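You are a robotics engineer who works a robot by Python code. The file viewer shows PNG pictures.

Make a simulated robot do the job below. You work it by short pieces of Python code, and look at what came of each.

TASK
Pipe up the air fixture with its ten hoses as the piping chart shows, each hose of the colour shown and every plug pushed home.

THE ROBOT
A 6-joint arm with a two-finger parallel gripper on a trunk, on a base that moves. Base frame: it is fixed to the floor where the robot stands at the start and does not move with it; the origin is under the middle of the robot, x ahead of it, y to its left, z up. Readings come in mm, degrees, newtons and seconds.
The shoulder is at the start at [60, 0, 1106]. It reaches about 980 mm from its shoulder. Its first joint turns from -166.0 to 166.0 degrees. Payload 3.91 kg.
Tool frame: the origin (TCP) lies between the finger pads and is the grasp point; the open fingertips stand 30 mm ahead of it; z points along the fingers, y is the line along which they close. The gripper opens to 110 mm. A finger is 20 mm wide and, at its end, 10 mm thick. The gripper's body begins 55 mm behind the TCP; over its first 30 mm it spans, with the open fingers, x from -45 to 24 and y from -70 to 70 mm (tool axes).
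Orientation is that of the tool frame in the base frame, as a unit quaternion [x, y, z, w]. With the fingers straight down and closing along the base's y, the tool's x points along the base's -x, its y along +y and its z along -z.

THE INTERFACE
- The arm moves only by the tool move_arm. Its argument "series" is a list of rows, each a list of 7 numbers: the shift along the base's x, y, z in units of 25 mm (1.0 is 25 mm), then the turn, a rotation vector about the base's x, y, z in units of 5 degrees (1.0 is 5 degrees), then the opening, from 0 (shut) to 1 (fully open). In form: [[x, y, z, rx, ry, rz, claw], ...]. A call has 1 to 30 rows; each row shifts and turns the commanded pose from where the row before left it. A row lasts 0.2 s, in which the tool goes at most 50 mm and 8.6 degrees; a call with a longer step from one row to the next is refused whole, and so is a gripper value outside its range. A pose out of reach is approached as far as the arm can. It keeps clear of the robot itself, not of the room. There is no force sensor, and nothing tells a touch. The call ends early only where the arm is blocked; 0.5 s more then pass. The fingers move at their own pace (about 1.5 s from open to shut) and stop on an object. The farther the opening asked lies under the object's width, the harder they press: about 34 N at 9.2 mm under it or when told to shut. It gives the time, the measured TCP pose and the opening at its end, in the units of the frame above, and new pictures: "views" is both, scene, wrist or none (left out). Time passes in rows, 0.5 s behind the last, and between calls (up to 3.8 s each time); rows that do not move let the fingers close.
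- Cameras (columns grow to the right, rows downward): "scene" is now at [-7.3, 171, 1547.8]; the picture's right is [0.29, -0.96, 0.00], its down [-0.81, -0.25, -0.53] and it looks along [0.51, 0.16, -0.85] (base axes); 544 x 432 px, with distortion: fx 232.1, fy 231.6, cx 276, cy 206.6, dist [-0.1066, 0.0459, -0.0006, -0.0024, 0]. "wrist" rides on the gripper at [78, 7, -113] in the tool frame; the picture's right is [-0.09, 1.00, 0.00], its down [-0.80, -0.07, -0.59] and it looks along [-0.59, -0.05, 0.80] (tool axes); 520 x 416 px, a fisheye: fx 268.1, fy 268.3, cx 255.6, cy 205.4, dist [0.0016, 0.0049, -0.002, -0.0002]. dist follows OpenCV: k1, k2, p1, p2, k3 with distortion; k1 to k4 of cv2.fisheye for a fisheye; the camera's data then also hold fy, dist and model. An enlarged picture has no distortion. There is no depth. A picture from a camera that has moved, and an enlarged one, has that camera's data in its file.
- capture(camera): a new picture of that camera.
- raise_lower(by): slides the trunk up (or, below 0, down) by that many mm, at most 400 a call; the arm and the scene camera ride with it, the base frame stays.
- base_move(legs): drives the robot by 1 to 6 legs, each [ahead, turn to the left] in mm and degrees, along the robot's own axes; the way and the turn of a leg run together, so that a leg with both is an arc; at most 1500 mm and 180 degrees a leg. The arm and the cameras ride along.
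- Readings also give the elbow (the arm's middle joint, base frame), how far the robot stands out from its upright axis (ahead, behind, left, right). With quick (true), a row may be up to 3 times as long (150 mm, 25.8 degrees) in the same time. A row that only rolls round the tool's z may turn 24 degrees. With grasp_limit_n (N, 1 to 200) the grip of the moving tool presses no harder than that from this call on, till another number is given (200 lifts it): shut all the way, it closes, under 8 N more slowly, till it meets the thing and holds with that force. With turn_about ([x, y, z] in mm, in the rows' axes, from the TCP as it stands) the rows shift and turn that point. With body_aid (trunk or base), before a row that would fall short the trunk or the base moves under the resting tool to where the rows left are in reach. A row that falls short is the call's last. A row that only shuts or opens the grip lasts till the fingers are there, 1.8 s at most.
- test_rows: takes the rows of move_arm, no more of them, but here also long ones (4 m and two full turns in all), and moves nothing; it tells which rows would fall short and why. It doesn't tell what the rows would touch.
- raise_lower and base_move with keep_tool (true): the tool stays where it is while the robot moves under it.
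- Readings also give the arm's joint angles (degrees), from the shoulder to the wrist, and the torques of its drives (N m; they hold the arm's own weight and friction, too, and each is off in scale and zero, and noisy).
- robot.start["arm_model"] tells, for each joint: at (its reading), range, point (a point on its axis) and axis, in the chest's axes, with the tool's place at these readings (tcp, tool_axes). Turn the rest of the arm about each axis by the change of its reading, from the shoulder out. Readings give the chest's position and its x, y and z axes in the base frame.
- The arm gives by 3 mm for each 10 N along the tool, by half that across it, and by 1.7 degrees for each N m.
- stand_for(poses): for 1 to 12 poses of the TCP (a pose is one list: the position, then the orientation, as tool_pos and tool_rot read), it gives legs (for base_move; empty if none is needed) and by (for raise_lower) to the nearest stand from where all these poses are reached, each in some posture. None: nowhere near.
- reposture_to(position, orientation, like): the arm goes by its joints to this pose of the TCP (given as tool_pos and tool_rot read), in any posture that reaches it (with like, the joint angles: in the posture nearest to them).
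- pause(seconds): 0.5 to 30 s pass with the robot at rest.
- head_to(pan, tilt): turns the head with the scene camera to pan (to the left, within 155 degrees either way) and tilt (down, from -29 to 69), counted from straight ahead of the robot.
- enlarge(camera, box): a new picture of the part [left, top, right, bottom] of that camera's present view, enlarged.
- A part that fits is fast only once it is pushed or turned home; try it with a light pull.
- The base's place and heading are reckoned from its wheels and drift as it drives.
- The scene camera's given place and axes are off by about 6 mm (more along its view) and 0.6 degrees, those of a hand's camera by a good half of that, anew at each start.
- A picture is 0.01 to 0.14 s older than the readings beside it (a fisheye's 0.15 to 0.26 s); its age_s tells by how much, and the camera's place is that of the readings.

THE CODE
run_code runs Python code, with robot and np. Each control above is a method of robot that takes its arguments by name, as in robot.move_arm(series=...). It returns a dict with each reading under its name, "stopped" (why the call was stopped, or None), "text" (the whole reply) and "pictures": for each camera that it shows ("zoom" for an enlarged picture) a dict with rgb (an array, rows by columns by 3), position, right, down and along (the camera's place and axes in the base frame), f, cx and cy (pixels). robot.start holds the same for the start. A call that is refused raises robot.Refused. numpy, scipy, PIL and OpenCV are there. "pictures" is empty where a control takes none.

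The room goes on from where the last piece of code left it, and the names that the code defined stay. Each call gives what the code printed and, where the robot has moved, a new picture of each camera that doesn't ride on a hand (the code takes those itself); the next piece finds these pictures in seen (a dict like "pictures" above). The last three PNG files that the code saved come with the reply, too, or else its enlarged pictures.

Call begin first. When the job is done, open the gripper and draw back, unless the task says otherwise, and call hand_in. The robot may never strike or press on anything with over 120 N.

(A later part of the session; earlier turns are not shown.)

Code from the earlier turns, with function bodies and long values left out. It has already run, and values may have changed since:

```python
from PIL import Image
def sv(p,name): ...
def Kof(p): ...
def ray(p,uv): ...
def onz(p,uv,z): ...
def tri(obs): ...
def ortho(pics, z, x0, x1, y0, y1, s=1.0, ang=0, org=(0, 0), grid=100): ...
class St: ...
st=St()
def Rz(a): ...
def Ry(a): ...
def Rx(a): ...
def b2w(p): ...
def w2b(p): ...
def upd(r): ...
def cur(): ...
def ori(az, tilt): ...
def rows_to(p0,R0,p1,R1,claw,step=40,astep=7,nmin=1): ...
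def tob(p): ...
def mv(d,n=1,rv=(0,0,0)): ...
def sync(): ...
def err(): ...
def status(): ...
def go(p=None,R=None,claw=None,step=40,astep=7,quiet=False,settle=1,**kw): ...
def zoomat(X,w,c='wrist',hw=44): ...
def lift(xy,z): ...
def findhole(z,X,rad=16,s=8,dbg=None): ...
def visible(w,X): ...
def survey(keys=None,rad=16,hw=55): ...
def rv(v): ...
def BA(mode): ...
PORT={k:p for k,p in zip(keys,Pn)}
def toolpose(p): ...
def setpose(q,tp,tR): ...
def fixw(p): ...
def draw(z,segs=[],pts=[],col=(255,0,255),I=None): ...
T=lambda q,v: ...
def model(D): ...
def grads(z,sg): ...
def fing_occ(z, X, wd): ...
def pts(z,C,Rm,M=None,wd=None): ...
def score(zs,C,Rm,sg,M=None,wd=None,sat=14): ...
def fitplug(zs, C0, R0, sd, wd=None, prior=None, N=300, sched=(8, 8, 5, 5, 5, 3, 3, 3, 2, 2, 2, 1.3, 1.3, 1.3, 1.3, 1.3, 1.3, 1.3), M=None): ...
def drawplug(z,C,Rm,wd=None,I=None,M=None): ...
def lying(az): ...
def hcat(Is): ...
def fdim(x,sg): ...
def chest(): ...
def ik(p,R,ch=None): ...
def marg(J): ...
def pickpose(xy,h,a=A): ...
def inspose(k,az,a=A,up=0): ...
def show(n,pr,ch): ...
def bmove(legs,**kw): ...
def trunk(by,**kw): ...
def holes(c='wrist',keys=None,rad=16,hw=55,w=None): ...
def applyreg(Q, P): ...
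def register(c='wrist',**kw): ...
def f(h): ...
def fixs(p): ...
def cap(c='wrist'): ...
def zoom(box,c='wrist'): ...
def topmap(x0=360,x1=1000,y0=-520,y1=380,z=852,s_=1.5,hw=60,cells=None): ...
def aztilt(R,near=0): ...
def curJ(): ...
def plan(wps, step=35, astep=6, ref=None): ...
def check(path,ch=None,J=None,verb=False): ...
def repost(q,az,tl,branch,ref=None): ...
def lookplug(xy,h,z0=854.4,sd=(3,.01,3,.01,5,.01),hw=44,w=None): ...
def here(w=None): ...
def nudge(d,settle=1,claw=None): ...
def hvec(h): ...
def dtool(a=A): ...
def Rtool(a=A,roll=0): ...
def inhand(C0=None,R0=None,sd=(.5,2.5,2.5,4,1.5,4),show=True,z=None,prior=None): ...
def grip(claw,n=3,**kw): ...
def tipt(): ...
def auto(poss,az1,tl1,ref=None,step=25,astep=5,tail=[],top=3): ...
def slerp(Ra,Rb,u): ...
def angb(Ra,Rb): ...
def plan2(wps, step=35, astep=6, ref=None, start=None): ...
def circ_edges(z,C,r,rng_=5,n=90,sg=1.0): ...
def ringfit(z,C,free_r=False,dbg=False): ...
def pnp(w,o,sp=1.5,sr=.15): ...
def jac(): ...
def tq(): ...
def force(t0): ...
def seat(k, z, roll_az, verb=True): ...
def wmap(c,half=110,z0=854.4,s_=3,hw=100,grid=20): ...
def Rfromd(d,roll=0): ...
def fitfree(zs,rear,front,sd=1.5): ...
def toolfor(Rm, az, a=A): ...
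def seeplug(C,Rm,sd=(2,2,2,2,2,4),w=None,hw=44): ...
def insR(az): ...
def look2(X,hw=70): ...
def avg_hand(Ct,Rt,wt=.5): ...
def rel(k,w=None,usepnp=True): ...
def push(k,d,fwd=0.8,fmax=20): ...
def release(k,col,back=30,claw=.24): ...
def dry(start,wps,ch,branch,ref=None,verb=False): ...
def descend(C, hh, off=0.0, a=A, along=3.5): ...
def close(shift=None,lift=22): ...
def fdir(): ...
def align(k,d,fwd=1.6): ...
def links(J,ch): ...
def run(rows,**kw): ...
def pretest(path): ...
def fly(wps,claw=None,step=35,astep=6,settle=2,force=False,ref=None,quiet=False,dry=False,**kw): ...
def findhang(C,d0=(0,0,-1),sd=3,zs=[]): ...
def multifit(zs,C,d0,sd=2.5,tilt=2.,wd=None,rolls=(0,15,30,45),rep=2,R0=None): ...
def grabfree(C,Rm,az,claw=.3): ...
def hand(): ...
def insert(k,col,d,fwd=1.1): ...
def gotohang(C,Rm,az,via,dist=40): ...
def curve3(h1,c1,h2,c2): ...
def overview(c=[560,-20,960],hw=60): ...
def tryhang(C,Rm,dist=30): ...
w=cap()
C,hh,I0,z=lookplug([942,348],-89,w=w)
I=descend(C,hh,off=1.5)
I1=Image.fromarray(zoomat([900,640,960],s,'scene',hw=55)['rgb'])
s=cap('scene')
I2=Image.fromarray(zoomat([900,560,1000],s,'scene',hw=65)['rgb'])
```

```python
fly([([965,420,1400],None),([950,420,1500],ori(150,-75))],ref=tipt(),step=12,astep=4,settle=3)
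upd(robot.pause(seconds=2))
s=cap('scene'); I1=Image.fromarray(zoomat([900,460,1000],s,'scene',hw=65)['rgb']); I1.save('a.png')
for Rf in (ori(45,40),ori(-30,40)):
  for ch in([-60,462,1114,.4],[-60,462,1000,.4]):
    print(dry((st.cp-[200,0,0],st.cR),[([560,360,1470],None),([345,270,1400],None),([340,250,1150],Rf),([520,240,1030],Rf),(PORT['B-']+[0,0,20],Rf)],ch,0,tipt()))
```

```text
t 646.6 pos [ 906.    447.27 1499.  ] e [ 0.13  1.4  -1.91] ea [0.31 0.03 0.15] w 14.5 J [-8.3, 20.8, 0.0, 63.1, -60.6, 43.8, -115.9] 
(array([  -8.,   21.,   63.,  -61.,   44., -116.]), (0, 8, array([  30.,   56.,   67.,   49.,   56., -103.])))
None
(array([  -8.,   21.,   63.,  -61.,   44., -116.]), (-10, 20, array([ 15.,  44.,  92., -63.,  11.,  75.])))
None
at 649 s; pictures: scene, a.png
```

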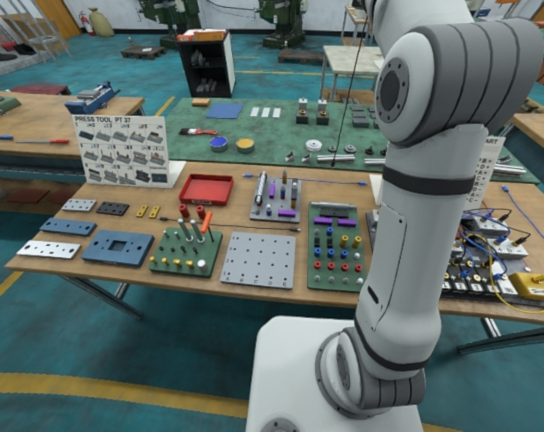

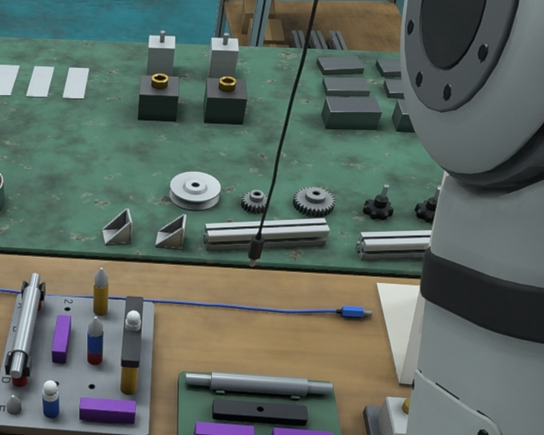

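```python
bmove([[-200,0]])
P=PORT['B-']; Rf=insR(45)
wps=[([560,340,1490],None),([320,200,1400],ori(65,15))]
fly(wps+[([315,190,1150],Rf),([520,225,1030],Rf),(P+[0,0,20],Rf)],ref=tipt(),dry=2)
```

```text
chest [ -54.5   461.35 1113.      0.36]
t 656.0 pos [ 712.56  443.39 1498.9 ] e [0. 0. 0.] ea [0. 0. 0.] w 14.5 J [-8.2, 20.8, 0.0, 62.9, -60.5, 43.8, -116.0] 
[ 692.  437. 1501.] [  -8.   19.   63.  -56.   48. -116.]
[ 672.  430. 1503.] [  -8.   17.   63.  -52.   52. -116.]
[ 652.  423. 1506.] [  -8.   16.   63.  -49.   56. -115.]
[ 632.  415. 1508.] [  -7.   14.   63.  -45.   60. -115.]
[ 612.  408. 1511.] [  -6.   13.   63.  -42.   64. -114.]
[ 593.  399. 1513.] [  -5.   12.   62.  -38.   68. -114.]
[ 573.  391. 1516.] [  -4.   11.   61.  -35.   72. -113.]
[ 554.  382. 1518.] [  -2.   10.   60.  -31.   76. -112.]
[ 534.  372. 1520.] [  -0.    9.   59.  -28.   80. -112.]
[ 517.  360. 1516.] [   3.    8.   60.  -24.   83. -111.]
[ 499.  347. 1511.] [   6.    7.   60.  -20.   86. -110.]
[ 482.  333. 1506.] [   9.    6.   61.  -16.   88. -109.]
[ 464.  319. 1501.] [  13.    6.   61.  -12.   91. -108.]
[ 447.  305. 1496.] [  16.    5.   62.   -8.   93. -108.]
[ 429.  290. 1491.] [  21.    5.   63.   -4.   96. -108.]
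[ 411.  276. 1485.] [  25.    5.   63.   -0.   98. -107.]
[ 393.  261. 1479.] [  29.    5.   64.    3.  101. -107.]
[ 375.  246. 1472.] [  34.    5.   65.    7.  104. -107.]
[ 357.  230. 1466.] [  38.    5.   65.   10.  106. -107.]
[ 339.  215. 1459.] [  43.    6.   66.   13.  109. -107.]
[ 320.  199. 1451.] [  47.    7.   67.   15.  112. -107.]
[ 318.  195. 1420.] [  49.    5.   74.   18.  106. -107.]
[ 315.  192. 1388.] [  51.    4.   81.   20.  101. -108.]
[ 313.  189. 1357.] [  53.    3.   88.   23.   97. -109.]
[ 310.  185. 1325.] [  55.    3.   93.   26.   93. -111.]
[ 308.  182. 1293.] [  57.    3.   99.   29.   88. -113.]
[ 305.  179. 1261.] [  59.    4.  104.   32.   85. -115.]
[ 302.  176. 1228.] [  61.    6.  108.   35.   81. -118.]
[ 300.  174. 1196.] [  62.    8.  112.   39.   78. -121.]
[ 329.  179. 1179.] [  59.   10.  112.   40.   74. -120.]
[ 358.  184. 1162.] [  55.   13.  111.   42.   71. -119.]
[ 388.  189. 1145.] [  52.   16.  110.   44.   68. -119.]
[ 417.  194. 1127.] [  49.   19.  108.   45.   65. -118.]
[ 446.  199. 1110.] [  46.   22.  106.   47.   62. -117.]
[ 475.  204. 1093.] [  43.   26.  104.   48.   60. -116.]
[ 505.  209. 1076.] [  41.   29.  101.   49.   58. -115.]
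[ 535.  210. 1059.] [  39.   33.   97.   50.   57. -114.]
[ 566.  211. 1043.] [  37.   37.   92.   50.   56. -113.]
[ 597.  213. 1026.] [  35.   42.   87.   50.   55. -111.]
[ 628.  214. 1010.] [  33.   46.   82.   50.   55. -108.]
[658. 216. 993.] [  32.   51.   75.   49.   55. -106.]
[689. 217. 976.] [  30.   56.   68.   49.   56. -103.]
(3, 8, array([  30.,   56.,   68.,   49.,   56., -103.])) every row is in reach
at 656 s; pictures: scene
```

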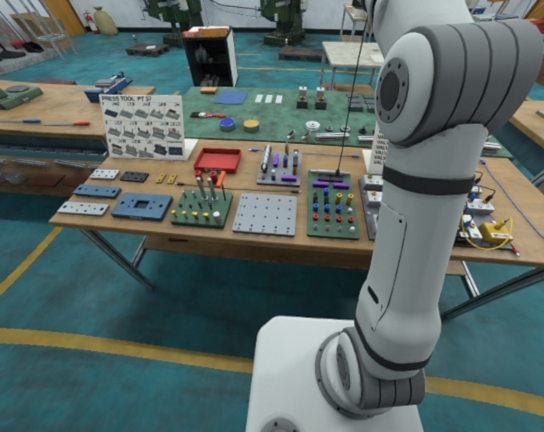

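```python
fly(wps,ref=tipt(),step=14,astep=3,settle=3)
upd(robot.pause(seconds=3))
upd(robot.head_to(pan=-30,tilt=45))
look2([350,230,1050],hw=90).save('a.png')
```

```text
t 670.6 pos [ 318.42  199.82 1451.6 ] e [-1.51  0.79  0.45] ea [0.32 0.12 0.06] w 14.5 J [47.3, 6.4, 0.0, 67.1, 15.1, 111.8, -107.0]
at 676 s; pictures: scene, a.png
```

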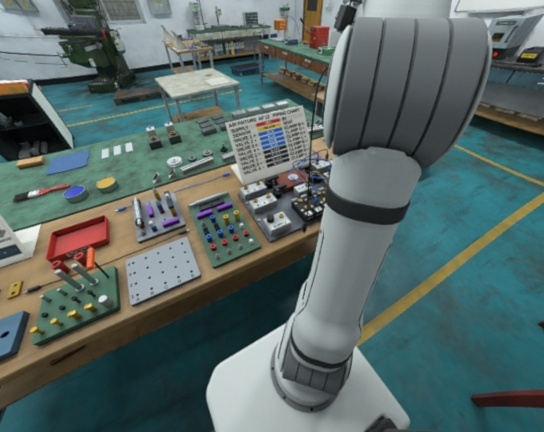

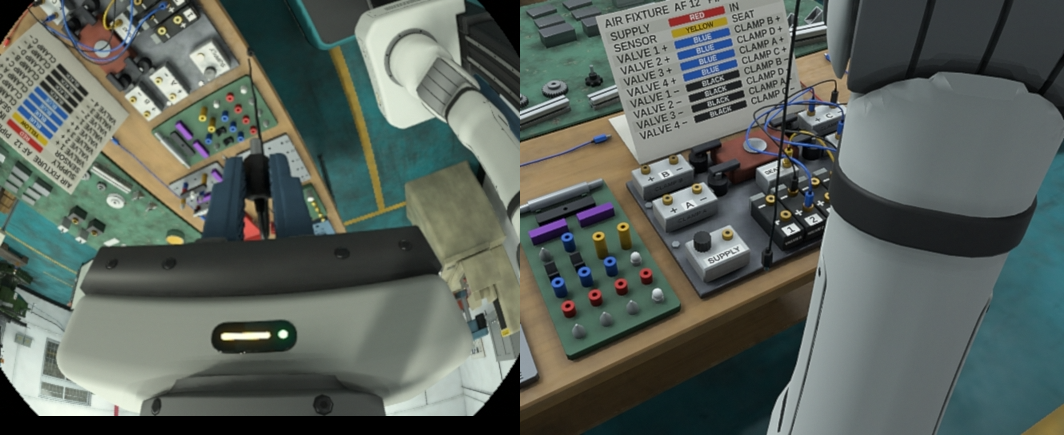

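```python
w=cap(); s=cap('scene'); z=zoomat([350,230,1050],s,'scene',hw=90); X=tri([(w,(250,52)),(z,(247,259))]); print(X)
assert X[0][0]<355
Rf=insR(20)
fly([([310,200,1150],ori(45,35))],ref=tipt(),step=15,astep=3,settle=3)
wps=[([400,250,1080],None),([560,250,1010],Rf),(P+[-40,0,35],Rf),(P+[0,0,18],Rf)]
fly(wps,ref=tipt(),step=18,astep=3,settle=3)
st.off=np.zeros(3)
d,I1,z=rel('B-'); hcat([look2([500,240,900]),I1]).save('a.png')
```

```text
(array([349.35, 266.87, 992.16]), [np.float64(9.5), np.float64(9.5)])
t 684.8 pos [ 298.38  187.01 1198.1 ] e [1.11 0.23 0.34] ea [0.04 0.25 0.2 ] w 14.5 J [59.9, 5.0, 0.0, 113.5, 34.8, 74.9, -118.0] 
t 691.9 pos [682.88 227.75 975.3 ] e [-0.64  2.38  0.98] ea [ 0.29 -0.16 -0.14] w 14.5 J [27.4, 48.1, 0.0, 84.5, 60.7, 33.4, -95.0] 
ring [-1.81  2.75 17.46] n 82 off [ 0.92 -1.16  1.75]
pnp ['B+', 'A+', 'B-'] [-1.51  0.83 -1.52  0.1  -0.11  0.15] 0.3
   by pnp [-2.34  2.55 17.73]
at 692 s; pictures: scene, a.png
```

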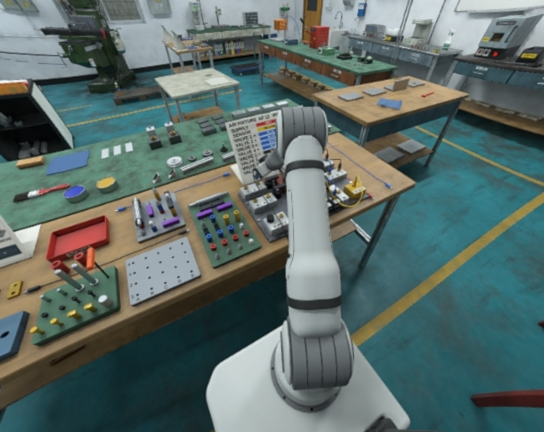

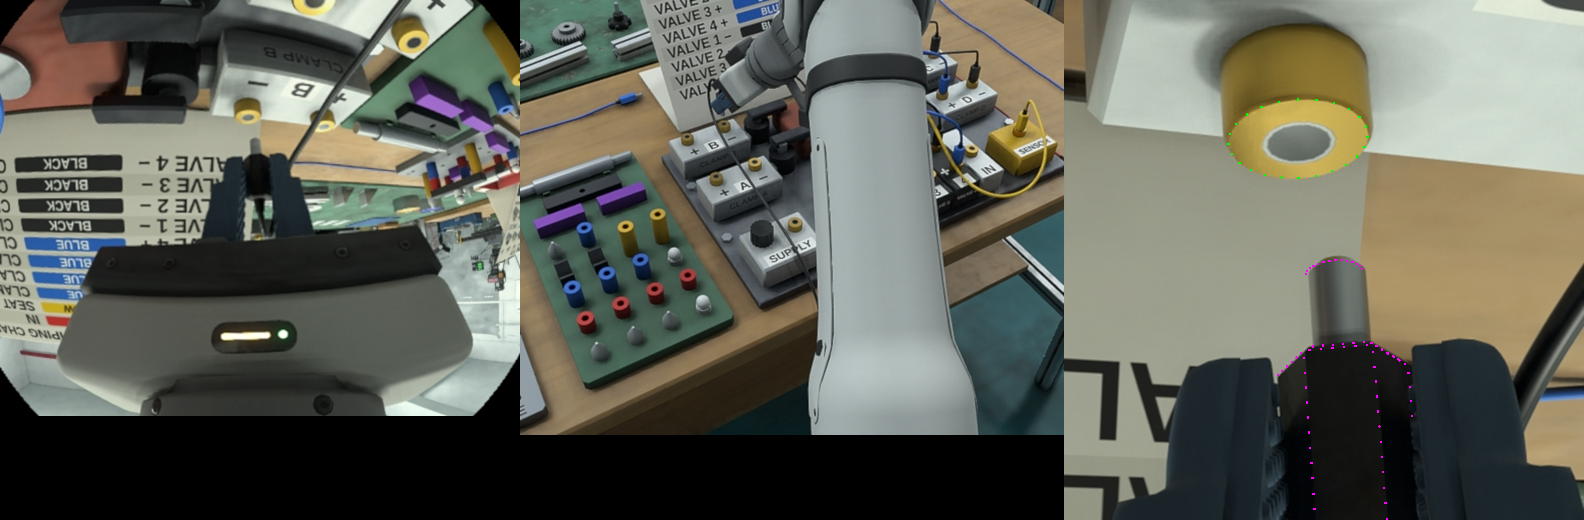

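```python
Ct,Rt,I2,z=inhand(st.Ct,st.Rt,sd=(.3,1,1,1,.7,2),prior=[9,9,9,2,2,9]); avg_hand(Ct,Rt,.5)
d,I1,z=rel('B-',usepnp=False)
insert('B-','black',d,fwd=1.4).save('a.png')
```

```text
in hand [-4.62  0.8  29.02] along/below 3.3 1.6 a 40.8 side -0.5 roll 0.2 s 0.52 w 14.5
ring [-2.26  2.76 17.52] n 81 off [ 1.04 -1.16  1.65]
ring [3.25 0.12 3.18] n 55 off [-0.39 -1.61  1.62]
pnp ['B+', 'A+', 'B-'] [-0.56  1.46 -0.57 -0.42 -0.08 -0.16] 3.2
   by pnp [ 2.4  -0.42  4.2 ]
ring [ 1.7  -0.21  4.46] n 61 off [ 0.84 -2.02  1.37]
pnp ['B+', 'A+', 'B-'] [-2.13  1.45 -0.74 -0.06 -0.15 -0.34] 6.0
   by pnp [ 0.58 -0.95  5.14]
0 cmd z -0.6 meas [ 1.17  1.23 -1.35] F [-1.1   0.75  0.71]
1 cmd z -3.6 meas [ 0.32  0.02 -3.94] F [-1.04  0.37  1.85]
2 cmd z -6.6 meas [ 0.98  1.09 -4.92] F [0.64 0.07 4.93]
3 cmd z -9.6 meas [ 1.59  0.67 -6.96] F [ 3.2  -0.05  3.29]
4 cmd z -12.6 meas [ 1.55  0.86 -8.47] F [ 2.16 -1.73  6.14]
5 cmd z -15.6 meas [ 1.4   0.92 -9.3 ] F [-1.97  0.19 11.47]
6 cmd z -18.6 meas [  1.11   0.62 -10.05] F [-4.25  0.79 13.3 ]
7 cmd z -21.6 meas [  0.99   1.37 -13.63] F [-1.45  1.87 12.08]
8 cmd z -24.6 meas [  0.63   0.84 -14.11] F [-3.39  0.78 18.95]
9 cmd z -27.6 meas [  1.16   1.66 -13.93] F [ 2.72  1.37 24.08]
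in-hole forward offset 1.47 depth -14.0
at 704 s; pictures: scene, a.png
```

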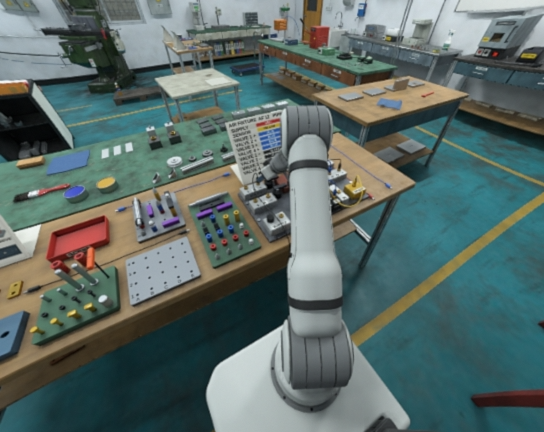

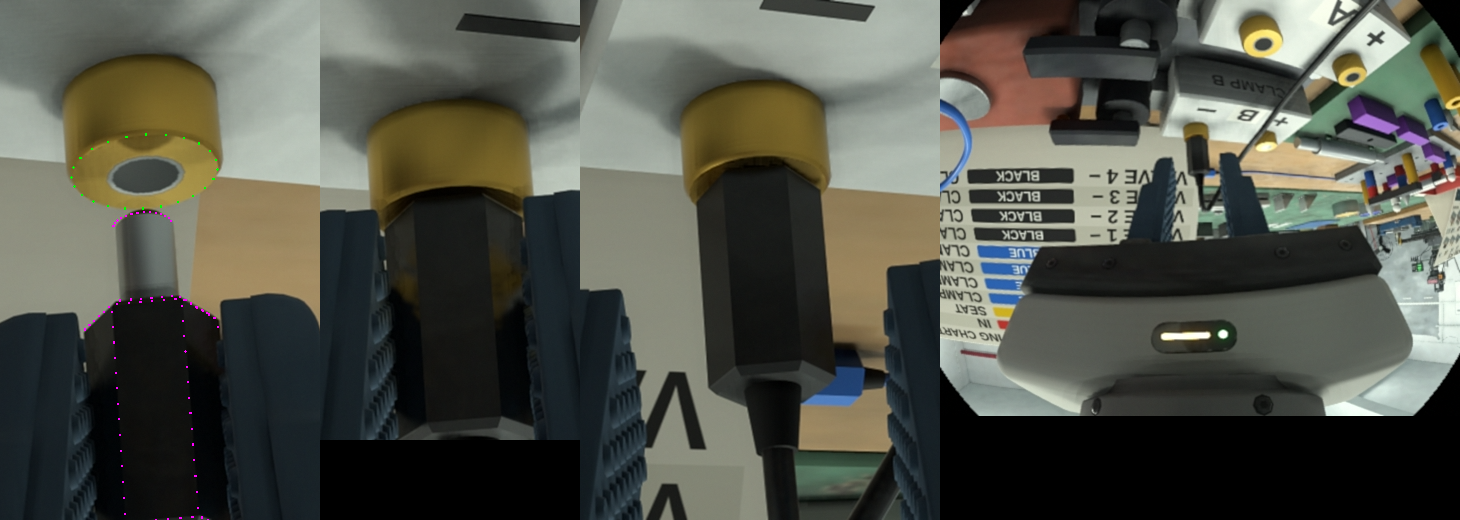

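```python
go(st.cp-st.cR[:,2]*70+[0,-5,0],settle=1)
fly([([450,230,1100],10,25),([400,250,1290],0,10)])
bmove([[-70,0]])
trunk(-310)
fly([([340,250,930],0,5)],claw=.5,settle=3)
w=cap(); za=zoomat([350,270,760],w,hw=50); hcat([Image.fromarray(w['rgb']),Image.fromarray(za['rgb'])]).save('a.png')
```

```text
t 705.2 pos [ 625.16  193.23 1019.8 ] e [-0.84 -3.68  0.23] ea [ 0.08 -0.28 -0.22] w 26.5 J [32.8, 40.0, 0.0, 92.0, 59.3, 36.9, -97.8] 
t 708.3 pos [ 390.37  250.16 1314.5 ] e [0.22 1.06 0.34] ea [ 0.04 -0.19 -0.02] w 26.5 J [31.7, -0.4, 0.0, 95.8, 5.5, 75.9, -32.3] 
chest [-121.32  461.73 1113.      0.33]
t 710.1 pos [ 322.3   249.74 1315.6 ] e [0. 0. 0.] ea [0. 0. 0.] w 26.5 J [31.7, -0.4, 0.0, 95.9, 5.5, 75.8, -32.4] 
chest [-122.18  460.09  805.8     0.33]
t 715.0 pos [ 321.58  249.   1005.2 ] e [0. 0. 0.] ea [0. 0. 0.] w 26.5 J [31.7, -0.4, 0.0, 96.2, 5.5, 75.5, -32.4] 
t 716.1 pos [332.91 249.14 955.6 ] e [0.61 0.04 0.68] ea [ 0.25 -0.12 -0.06] w 55.2 J [29.8, 3.7, 0.0, 98.7, 2.8, 73.3, -30.1]
at 716 s; pictures: scene, a.png
```

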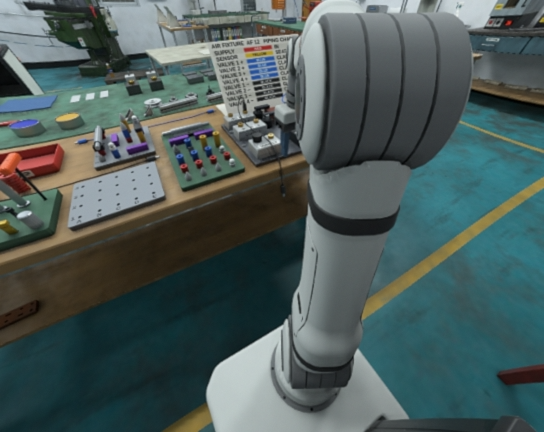

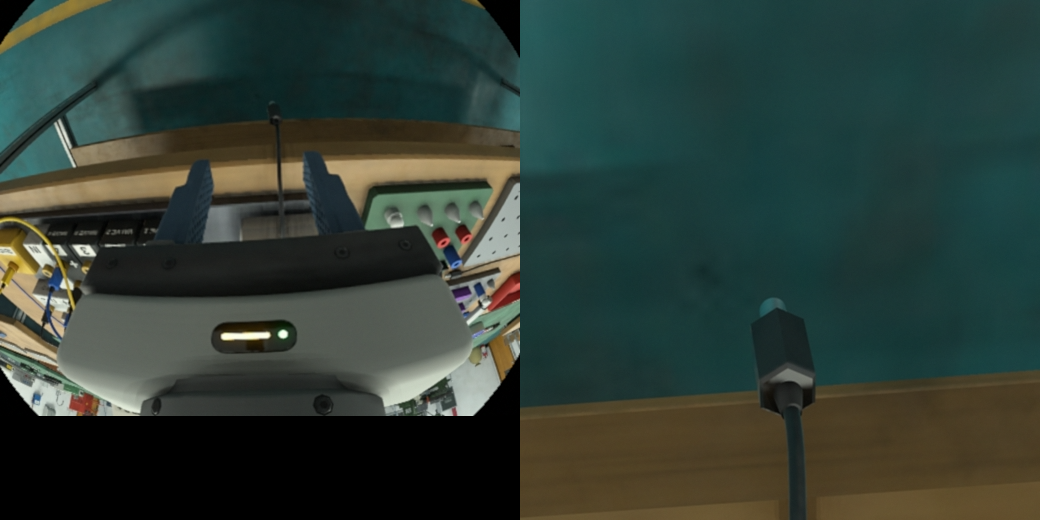

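```python
s=cap('scene'); zb=zoom([283-30,193-30,283+30,193+30],'scene'); sv(zb,'a.png')
def scan(z1,uv,z2,lo=100,hi=900):
    r_=ray(z1,uv); return z1['position']+r_*np.arange(lo,hi,2.)[:,None]
print(tri([(za,(262,360)),(s,(283,192))]))
```

```text
(array([364.5 , 269.54, 766.59]), [np.float64(2.6), np.float64(2.6)])
at 716 s; pictures: a.png
```

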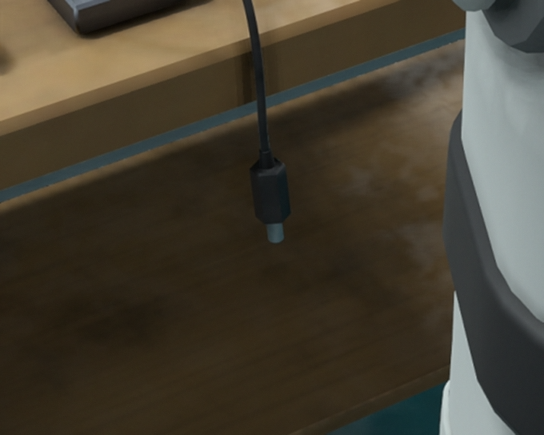

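```python
a=tri([(za,(268,393)),(zb,(268,169))]); b=tri([(za,(258,325)),(zb,(273,215))]); print(a,b)
C,Rm=multifit([za],(a[0]+b[0])/2,b[0]-a[0],sd=2,tilt=3,rep=1)
tryhang(C,Rm)
```

```text
(array([364.21, 270.25, 790.63]), [np.float64(1.2), np.float64(1.2)]) (array([356.65, 270.48, 768.75]), [np.float64(0.2), np.float64(0.2)])
[0.51, 0.51, 0.51, 0.51]
plug [362.48 270.5  778.07] d [-0.17 -0.03 -0.99] vertex az 59.5 s 0.51
-30 [ 18.  -2. 136. -39.  19.  44.] 11
0 [ 34.  -0. 133.  37.  25. -65.] 14
30 [ 43.   9. 122.  41.  49. -98.] 24
60 [  43.   21.  106.   33.   71. -116.] 36
at 716 s; pictures: none, as the robot has not moved
```

```python
C,Rm=gotohang(C,Rm,0,[[315,262,860]],dist=30)
grabfree(C,Rm,0).save('b.png')
```

```text
t 718.2 pos [318.68 270.81 804.4 ] e [ 0.43  0.7  -0.88] ea [-0.04  0.07  0.01] w 44.3 J [34.2, 0.0, 0.0, 133.0, 37.6, 25.5, -65.7] 
[0.51, 0.51, 0.51, 0.51, 0.4]
plug [362.85 271.08 780.18] d [-0.16 -0.03 -0.99] vertex az 59.9 s 0.51
plug [363.09 270.62 780.43] d [-0.17 -0.03 -0.99] s 0.53 | tool [-21.16   0.05  42.11] a 40.3 side 0.2
plug [362.95 270.9  780.64] d [-0.17 -0.03 -0.99] s 0.58 | tool [ 0.1  -0.68 26.83] a 40.3 side 0.2
[-1.21 -1.62 -1.05]
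[0.46, 0.46, 0.46, 0.46]
plug [363.56 270.63 779.66] d [-0.17 -0.03 -0.98] vertex az 0.5 s 0.46
in hand [-1.58  0.79 26.62] along/below 3.4 -2.3 a 40.5 side -0.1 w 12.5
at 722 s; pictures: scene, a.png, b.png
```

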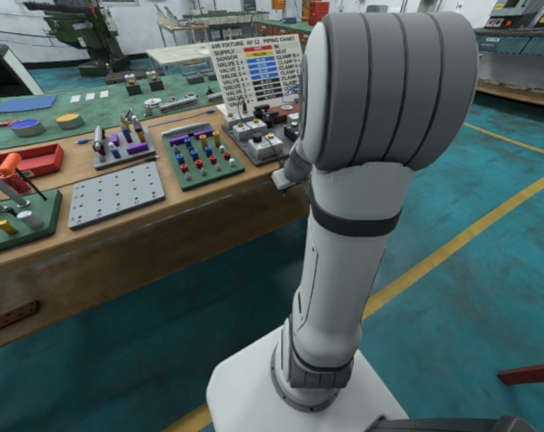

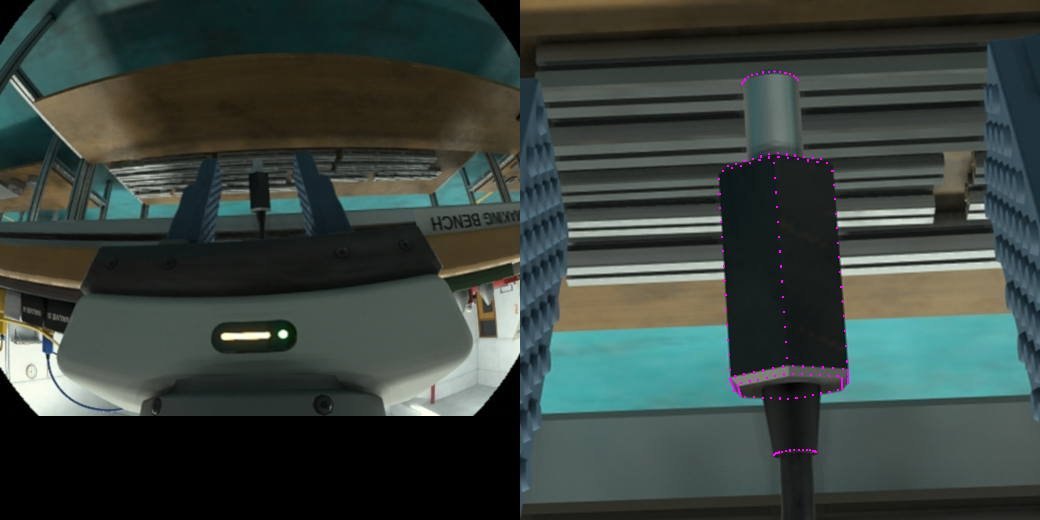

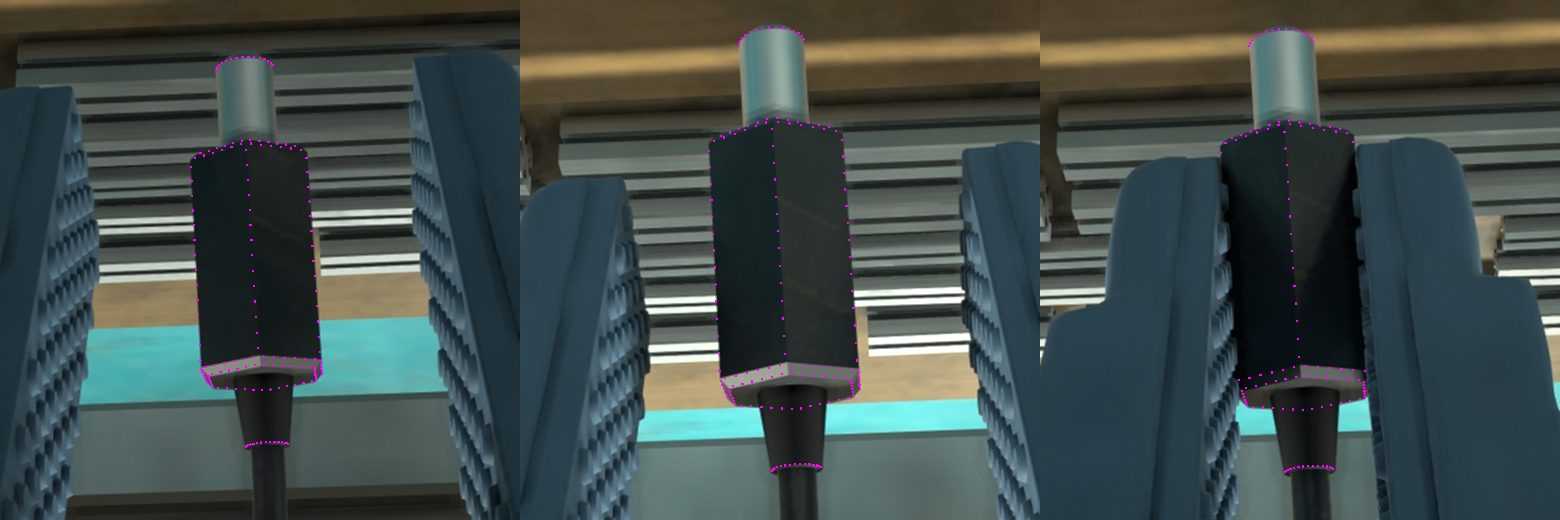

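```python
P=PORT['1-']; Ri=insR(-5)
fly([([348,268,790],st.cR),([345,265,900],None),([350,240,1030],None),([370,100,1040],Ri),([440,132,970],Ri),(P+[0,0,18],Ri)],ref=tipt(),step=20,astep=4,settle=3)
st.off=np.zeros(3)
d,I1,z=rel('1-'); hcat([look2([580,180,960]),I1]).save('a.png')
```

```text
t 729.7 pos [494.34 135.93 974.3 ] e [ 1.58 -0.1  -0.07] ea [-0.05 -0.05 -0.09] w 12.5 J [36.9, 17.7, 0.0, 85.2, 28.7, 44.9, -46.2] 
ring [-0.18  1.05 16.51] n 87 off [ 1.44 -0.69  0.82]
pnp ['3+', '1+', 'SUP', '1-'] [-2.1   0.71 -0.45 -0.01 -0.02  0.27] 0.1
   by pnp [-0.83  1.15 16.89]
at 730 s; pictures: scene, a.png
```

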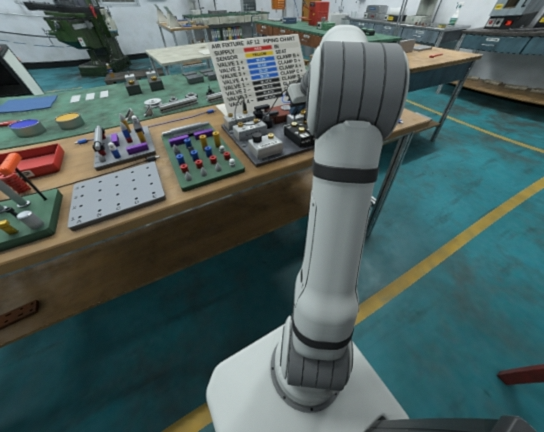

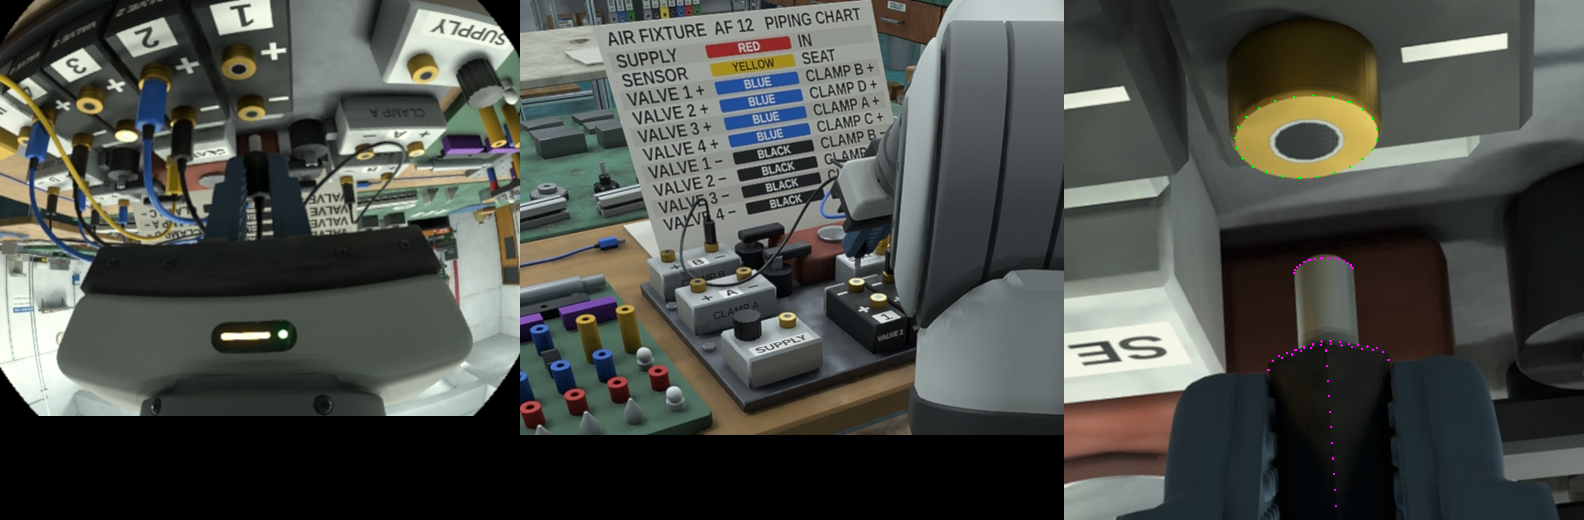

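```python
fly([([470,135,1000],Ri),([350,110,1080],Ri)],ref=tipt(),step=20,settle=2)
I1=look2([580,200,960],hw=50)
fly([([400,130,1000],Ri),([450,135,960],Ri),(P+[0,0,18],Ri)],ref=tipt(),step=30,settle=3)
I2=look2([580,200,960],hw=50)
hcat([I1.crop((520,0,1064,435)),I2]).save('a.png')
```

```text
t 732.9 pos [ 331.52  111.21 1124.3 ] e [-0.    0.43 -1.73] ea [ 0.07  0.03 -0.05] w 12.5 J [52.6, 3.8, 0.0, 79.8, 30.5, 69.4, -51.1] 
t 735.5 pos [494.51 136.19 971.5 ] e [ 1.75  0.17 -2.87] ea [-0.03  0.05 -0.09] w 12.5 J [36.8, 17.7, 0.0, 85.3, 28.7, 44.8, -46.2]
at 736 s; pictures: scene, a.png
```

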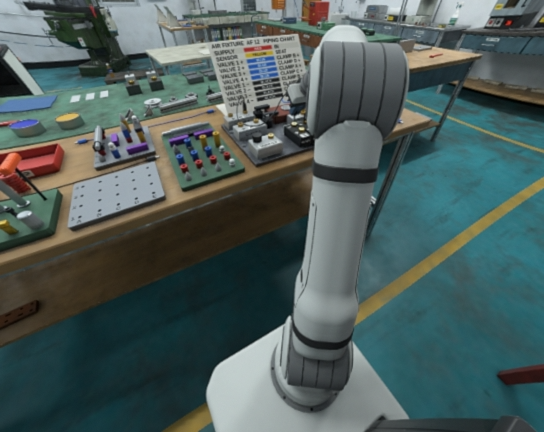

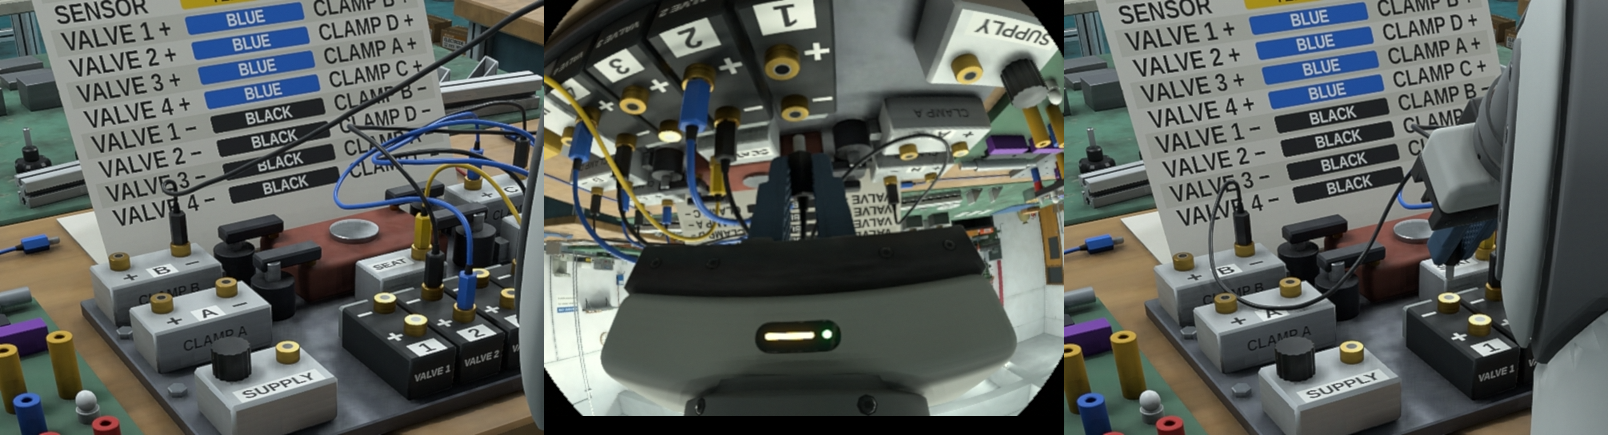

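```python
d,I1,z=rel('1-')
insert('1-','black',d,fwd=.4).save('a.png')
go(st.cp-fdir()*70+[0,5,30],settle=1)
fly([([450,260,1120],0,0)],claw=1)
trunk(310,keep_tool=True)
fly([([600,260,1100],0,-25)],settle=3)
w=cap(); hcat([Image.fromarray(w['rgb']),Image.fromarray(zoomat([620,240,920],w,hw=80)['rgb'])]).save('b.png')
```

```text
ring [ 0.05  1.37 16.16] n 87 off [ 1.35 -1.43  0.54]
pnp ['3+', '1+', 'SUP', '1-'] [-2.    1.34 -0.22  0.06 -0.05  0.36] 0.2
   by pnp [-0.56  1.44 16.49]
ring [ 1.45 -0.39  3.8 ] n 71 off [ 0.5  -0.99  1.79]
pnp ['3-', '3+', '1+', 'SUP', '1-'] [-1.55  0.93 -1.22  0.13  0.01  0.34] 0.3
   by pnp [ 0.4  -0.23  4.37]
0 cmd z -0.4 meas [ 0.95 -0.21 -2.57] F [ 0.13 -0.09 -0.15]
1 cmd z -3.4 meas [ 0.04  0.24 -2.77] F [-0.32  0.44  2.44]
2 cmd z -6.4 meas [ 0.97 -0.89 -3.35] F [ 4.35 -0.08  7.83]
3 cmd z -9.4 meas [ 0.84 -0.03 -9.  ] F [2.49 0.02 5.12]
4 cmd z -12.4 meas [ 1.69 -0.96 -9.14] F [ 6.26 -3.34  7.73]
5 cmd z -15.4 meas [  1.26  -0.54 -10.37] F [ 1.5  -0.58 10.58]
6 cmd z -18.4 meas [  1.64  -0.4  -13.77] F [ 2.27 -0.7  10.61]
7 cmd z -21.4 meas [  2.06  -0.4  -14.7 ] F [ 4.12  1.7  13.74]
8 cmd z -24.4 meas [  1.81  -0.24 -14.78] F [ 2.76 -0.15 19.76]
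9 cmd z -27.4 meas [  1.33   0.11 -14.34] F [ 5.24 -0.34 23.34]
in-hole forward offset 1.54 depth -14.6
t 746.9 pos [408.42 146.13 995.4 ] e [ 1.18 -0.99 -0.47] ea [-0.16 -0.03 -0.13] w 26.7 J [42.2, 6.8, 0.0, 96.4, 32.0, 47.1, -52.6] 
[ 412.  163. 1018.] [ 39.   7.  90.  23.  55. -44.]
[ 417.  179. 1040.] [ 36.   9.  84.  17.  64. -37.]
[ 422.  195. 1061.] [ 33.  11.  76.  12.  73. -32.]
[ 428.  211. 1083.] [ 30.  14.  67.   8.  83. -28.]
[ 433.  227. 1104.] [ 28.  18.  57.   5.  94. -25.]
[ 439.  243. 1125.] [ 25.  24.  44.   2. 106. -23.]
[ 444.  259. 1146.] [ 22.  34.  22.   0. 123. -22.]
Traceback (most recent call last):
  File "code121", line 5, in <module>
    fly([([450,260,1120],0,0)],claw=1)
    ~~~^^^^^^^^^^^^^^^^^^^^^^^^^^^^^^^
  File "code67", line 7, in fly
    check(path,verb=True); raise Exception('path check %s %s'%(c,t))
                           ^^^^^^^^^^^^^^^^^^^^^^^^^^^^^^^^^^^^^^^^^
Exception: path check (-8, 22, array([ 22.,  34.,  22.,   0., 123., -22.])) would fall short: row 7 (row 7: joint 5 at its end (1 is at the shoulder); short by 11.0 mm and 2.0 degrees; the last pose is in reach with the trunk moved by 100.0 mm; with body_aid the robot looks for a place from which the rows are in reach)
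at 747 s; pictures: scene, a.png
```

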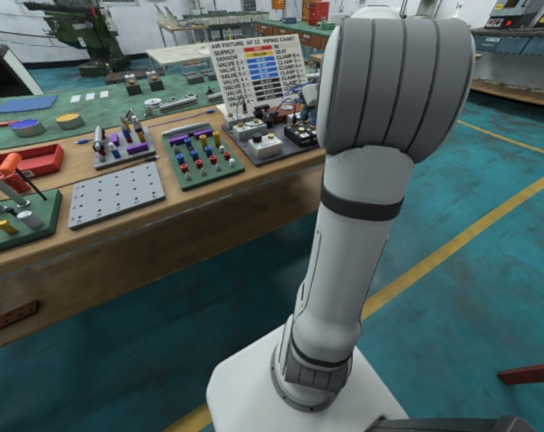

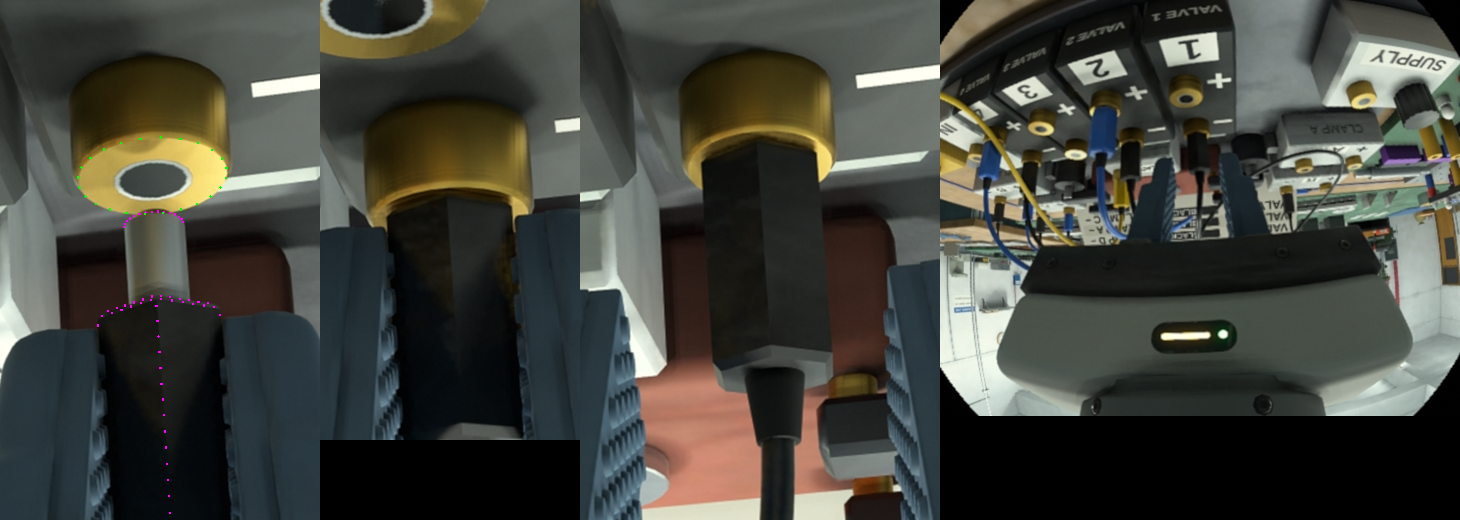

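```python
fly([([400,200,1020],0,25)])
trunk(310)
bmove([[262,0]])
fly([([620,250,1110],0,-25)],claw=1,settle=6)
register(rad=14)
w=cap(); hcat([Image.fromarray(w['rgb']),Image.fromarray(zoomat([620,240,920],w,hw=80)['rgb'])]).save('b.png')
```

```text
t 748.1 pos [ 384.91  200.88 1040.6 ] e [ 0.67  1.78 -0.19] ea [-0.1   0.19 -0.22] w 26.7 J [36.2, 5.3, 0.0, 86.7, 15.3, 68.1, -39.0] 
chest [-121.62  461.39 1111.      0.33]
t 752.7 pos [ 385.71  199.63 1349.4 ] e [0. 0. 0.] ea [0. 0. 0.] w 26.7 J [36.2, 5.4, 0.0, 85.9, 15.2, 68.8, -38.8] 
chest [ 136.34  461.38 1111.2     0.67]
t 755.6 pos [ 645.61  203.34 1350.5 ] e [0. 0. 0.] ea [0. 0. 0.] w 26.7 J [36.2, 5.4, 0.0, 85.9, 15.2, 68.8, -38.8] 
t 758.6 pos [ 625.58  250.3  1135.6 ] e [-0.21  1.2   0.16] ea [0.01 0.07 0.28] w 110.0 J [23.0, 26.3, 0.0, 90.7, -9.3, 86.5, -20.0] 
reg n 6 shift [-3.2  -2.44] ang -0.32 res 0.26
at 759 s; pictures: scene, b.png
```

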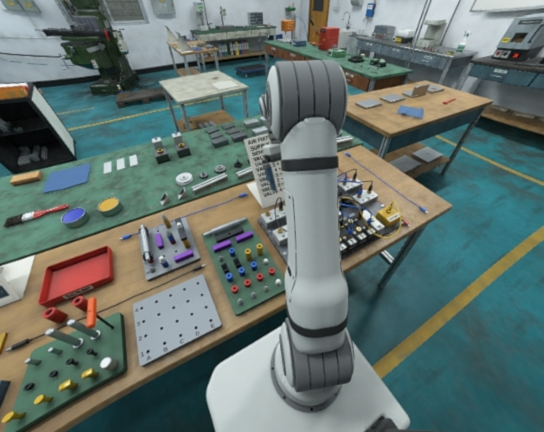

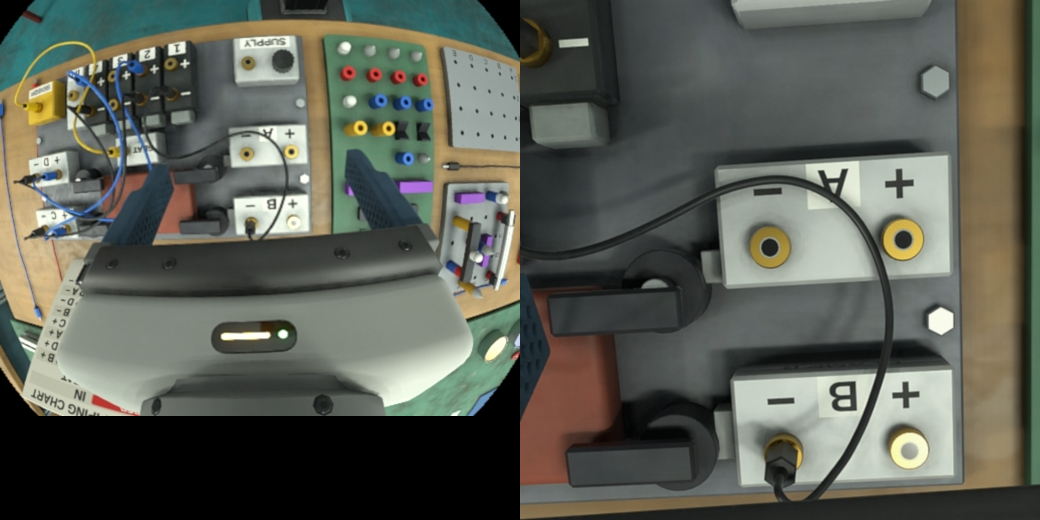

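```python
fly([([750,380,1130],45,-30),([900,380,1050],90,-45),([910,320,960],90,-50),([910,314,905],90,-50)],claw=.26,settle=4)
w=cap(); C,hh,I0,z=lookplug([910,313],-89,w=w)
I=descend(C,hh,off=0); I2=close(lift=15); hcat([I0,I,I2]).save('a.png')
```

```text
t 763.9 pos [907.19 329.99 926.3 ] e [-3.71 -0.01  0.7 ] ea [-0.02  0.07  0.11] w 28.6 J [-1.0, 67.0, 0.0, 57.1, -54.5, 70.3, -61.7] 
flat fit [910.09 312.99 854.43] -90.5 0.55 free fit [910.03 313.44 856.03] [-0.01 -1.   -0.01] 0.56 [-0.06  1.61 -0.45  0.87  0.    0.09]
flat fit [910.2  313.39 854.71] -90.6 0.52 free fit [910.16 313.84 856.26] [-0.02 -1.   -0.  ] 0.53 [-0.04  1.55 -0.45  0.42 -0.37  0.31]
corr [ 2.2   1.23 -2.08]
flat fit [910.7  313.05 854.76] -90.6 0.54 free fit [910.73 313.09 854.87] [-0.01 -1.   -0.  ] 0.54 [ 0.03  0.12 -0.05  0.11  0.08  0.33]
corr [-0.01  0.01 -4.71]
z 855.7494597639408 F [-0.02  0.    1.26]
z 855.5557101827043 F [-1.46 -0.07  3.67]
flat fit [911.14 312.82 854.42] -90.9 0.53 free fit [911.12 312.96 854.72] [-0.01 -1.   -0.  ] 0.53 [-0.02  0.3  -0.14  0.26  0.33  0.03]
in tool [-3.59  1.56 29.56]
in hand [-3.7  0.6 30.7] along/below 5.1 2.0 a 40.2 side -0.4 roll -2.1 s 0.49 w 14.6
at 770 s; pictures: scene, a.png
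```

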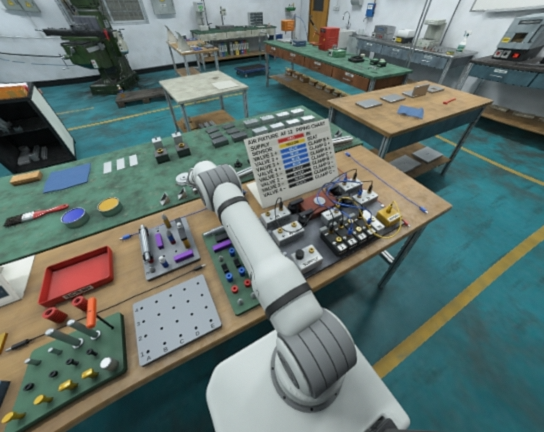

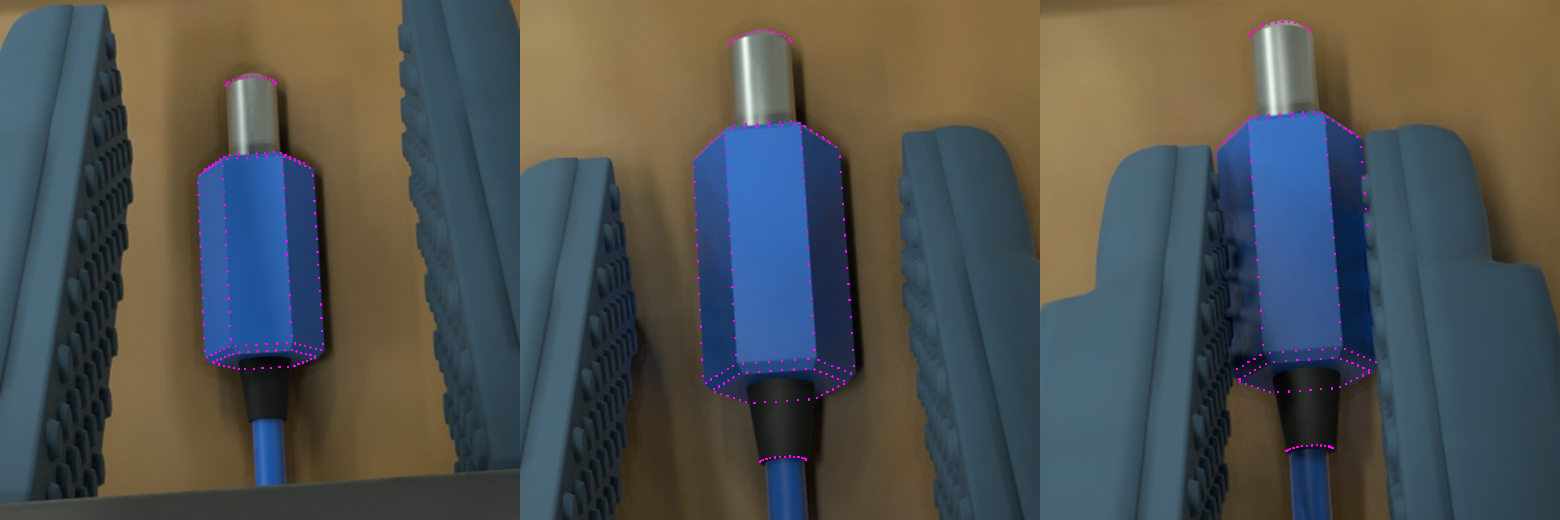

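```python
upd(robot.head_to(pan=0,tilt=48))
fly([([918,318,930],st.cR),([945,360,1060],None),([968,385,1220],ori(140,-70))],ref=tipt(),step=18,astep=4,settle=3)
s=cap('scene'); I1=Image.fromarray(zoomat([900,640,960],s,'scene',hw=55)['rgb'])
fly([([972,395,1340],ori(150,-75))],ref=tipt(),step=15,astep=4,settle=3)
s=cap('scene'); I2=Image.fromarray(zoomat([900,560,1000],s,'scene',hw=65)['rgb'])
fly([([965,420,1400],None),([950,420,1500],ori(150,-75))],ref=tipt(),step=12,astep=4,settle=3)
upd(robot.pause(seconds=2))
s=cap('scene'); I3=Image.fromarray(zoomat([900,460,1000],s,'scene',hw=65)['rgb'])
hcat([I1,I2,I3]).save('a.png')
```

```text
t 776.8 pos [ 927.5   418.44 1225.5 ] e [-0.37 -0.77  0.79] ea [0.02 0.11 0.05] w 14.6 J [-6.9, 31.7, 0.0, 85.9, -88.8, 44.3, -70.8] 
t 779.4 pos [ 926.25  422.7  1337.4 ] e [-0.11  0.88 -2.69] ea [-0.28  0.2   0.14] w 14.6 J [-5.0, 23.7, 0.0, 83.5, -88.2, 34.5, -81.9] 
t 783.6 pos [ 904.54  449.34 1498.8 ] e [ 0.18  2.52 -1.29] ea [-0.28  0.2   0.14] w 14.6 J [-8.0, 20.9, 0.0, 62.4, -60.4, 44.3, -116.9]
at 786 s; pictures: scene, a.png
```

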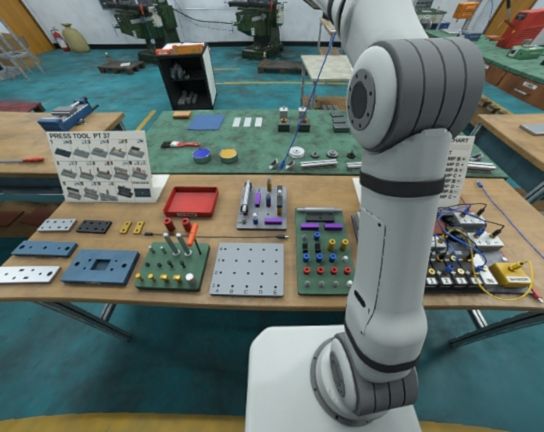

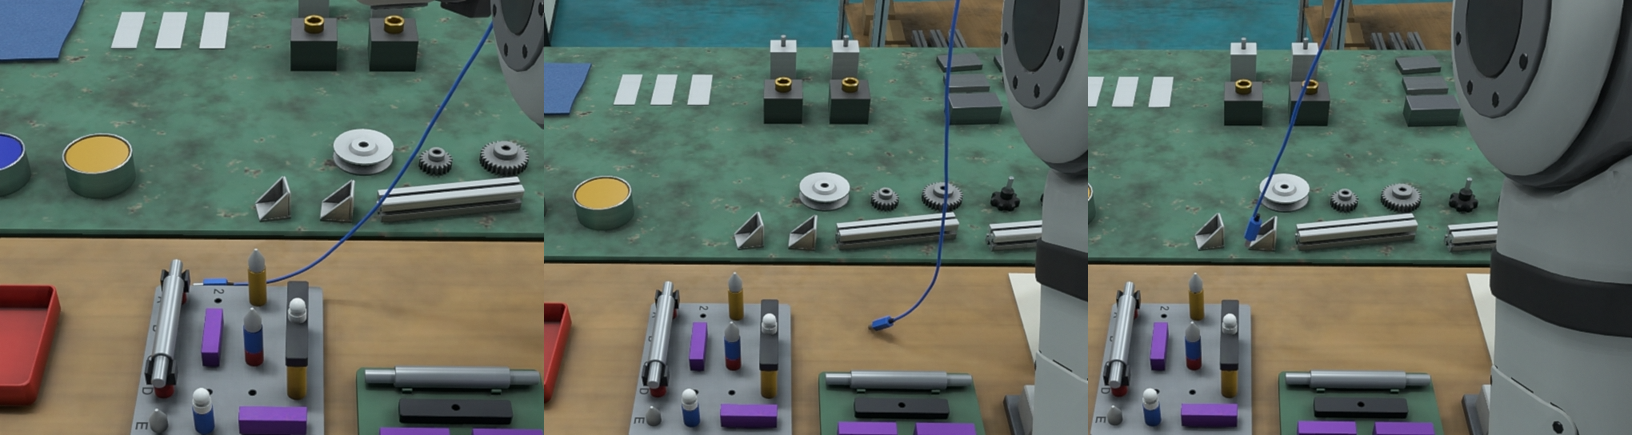

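```python
fly([([940,400,1550],st.cR)],ref=tipt(),step=10,settle=1)
upd(robot.pause(seconds=15)); Is=[]
for i in range(4):
    upd(robot.pause(seconds=.5)); s=cap('scene'); Is.append(Image.fromarray(zoomat([900,500,1000],s,'scene',hw=65)['rgb']).crop((70,0,470,435)))
hcat(Is).save('a.png')
```

```text
t 791.7 pos [ 895.15  427.93 1547.8 ] e [ 0.79  1.11 -2.29] ea [-0.26  0.2   0.3 ] w 14.6 J [-6.0, 21.3, 0.0, 54.0, -52.3, 47.1, -128.0]
at 811 s; pictures: scene, a.png
```

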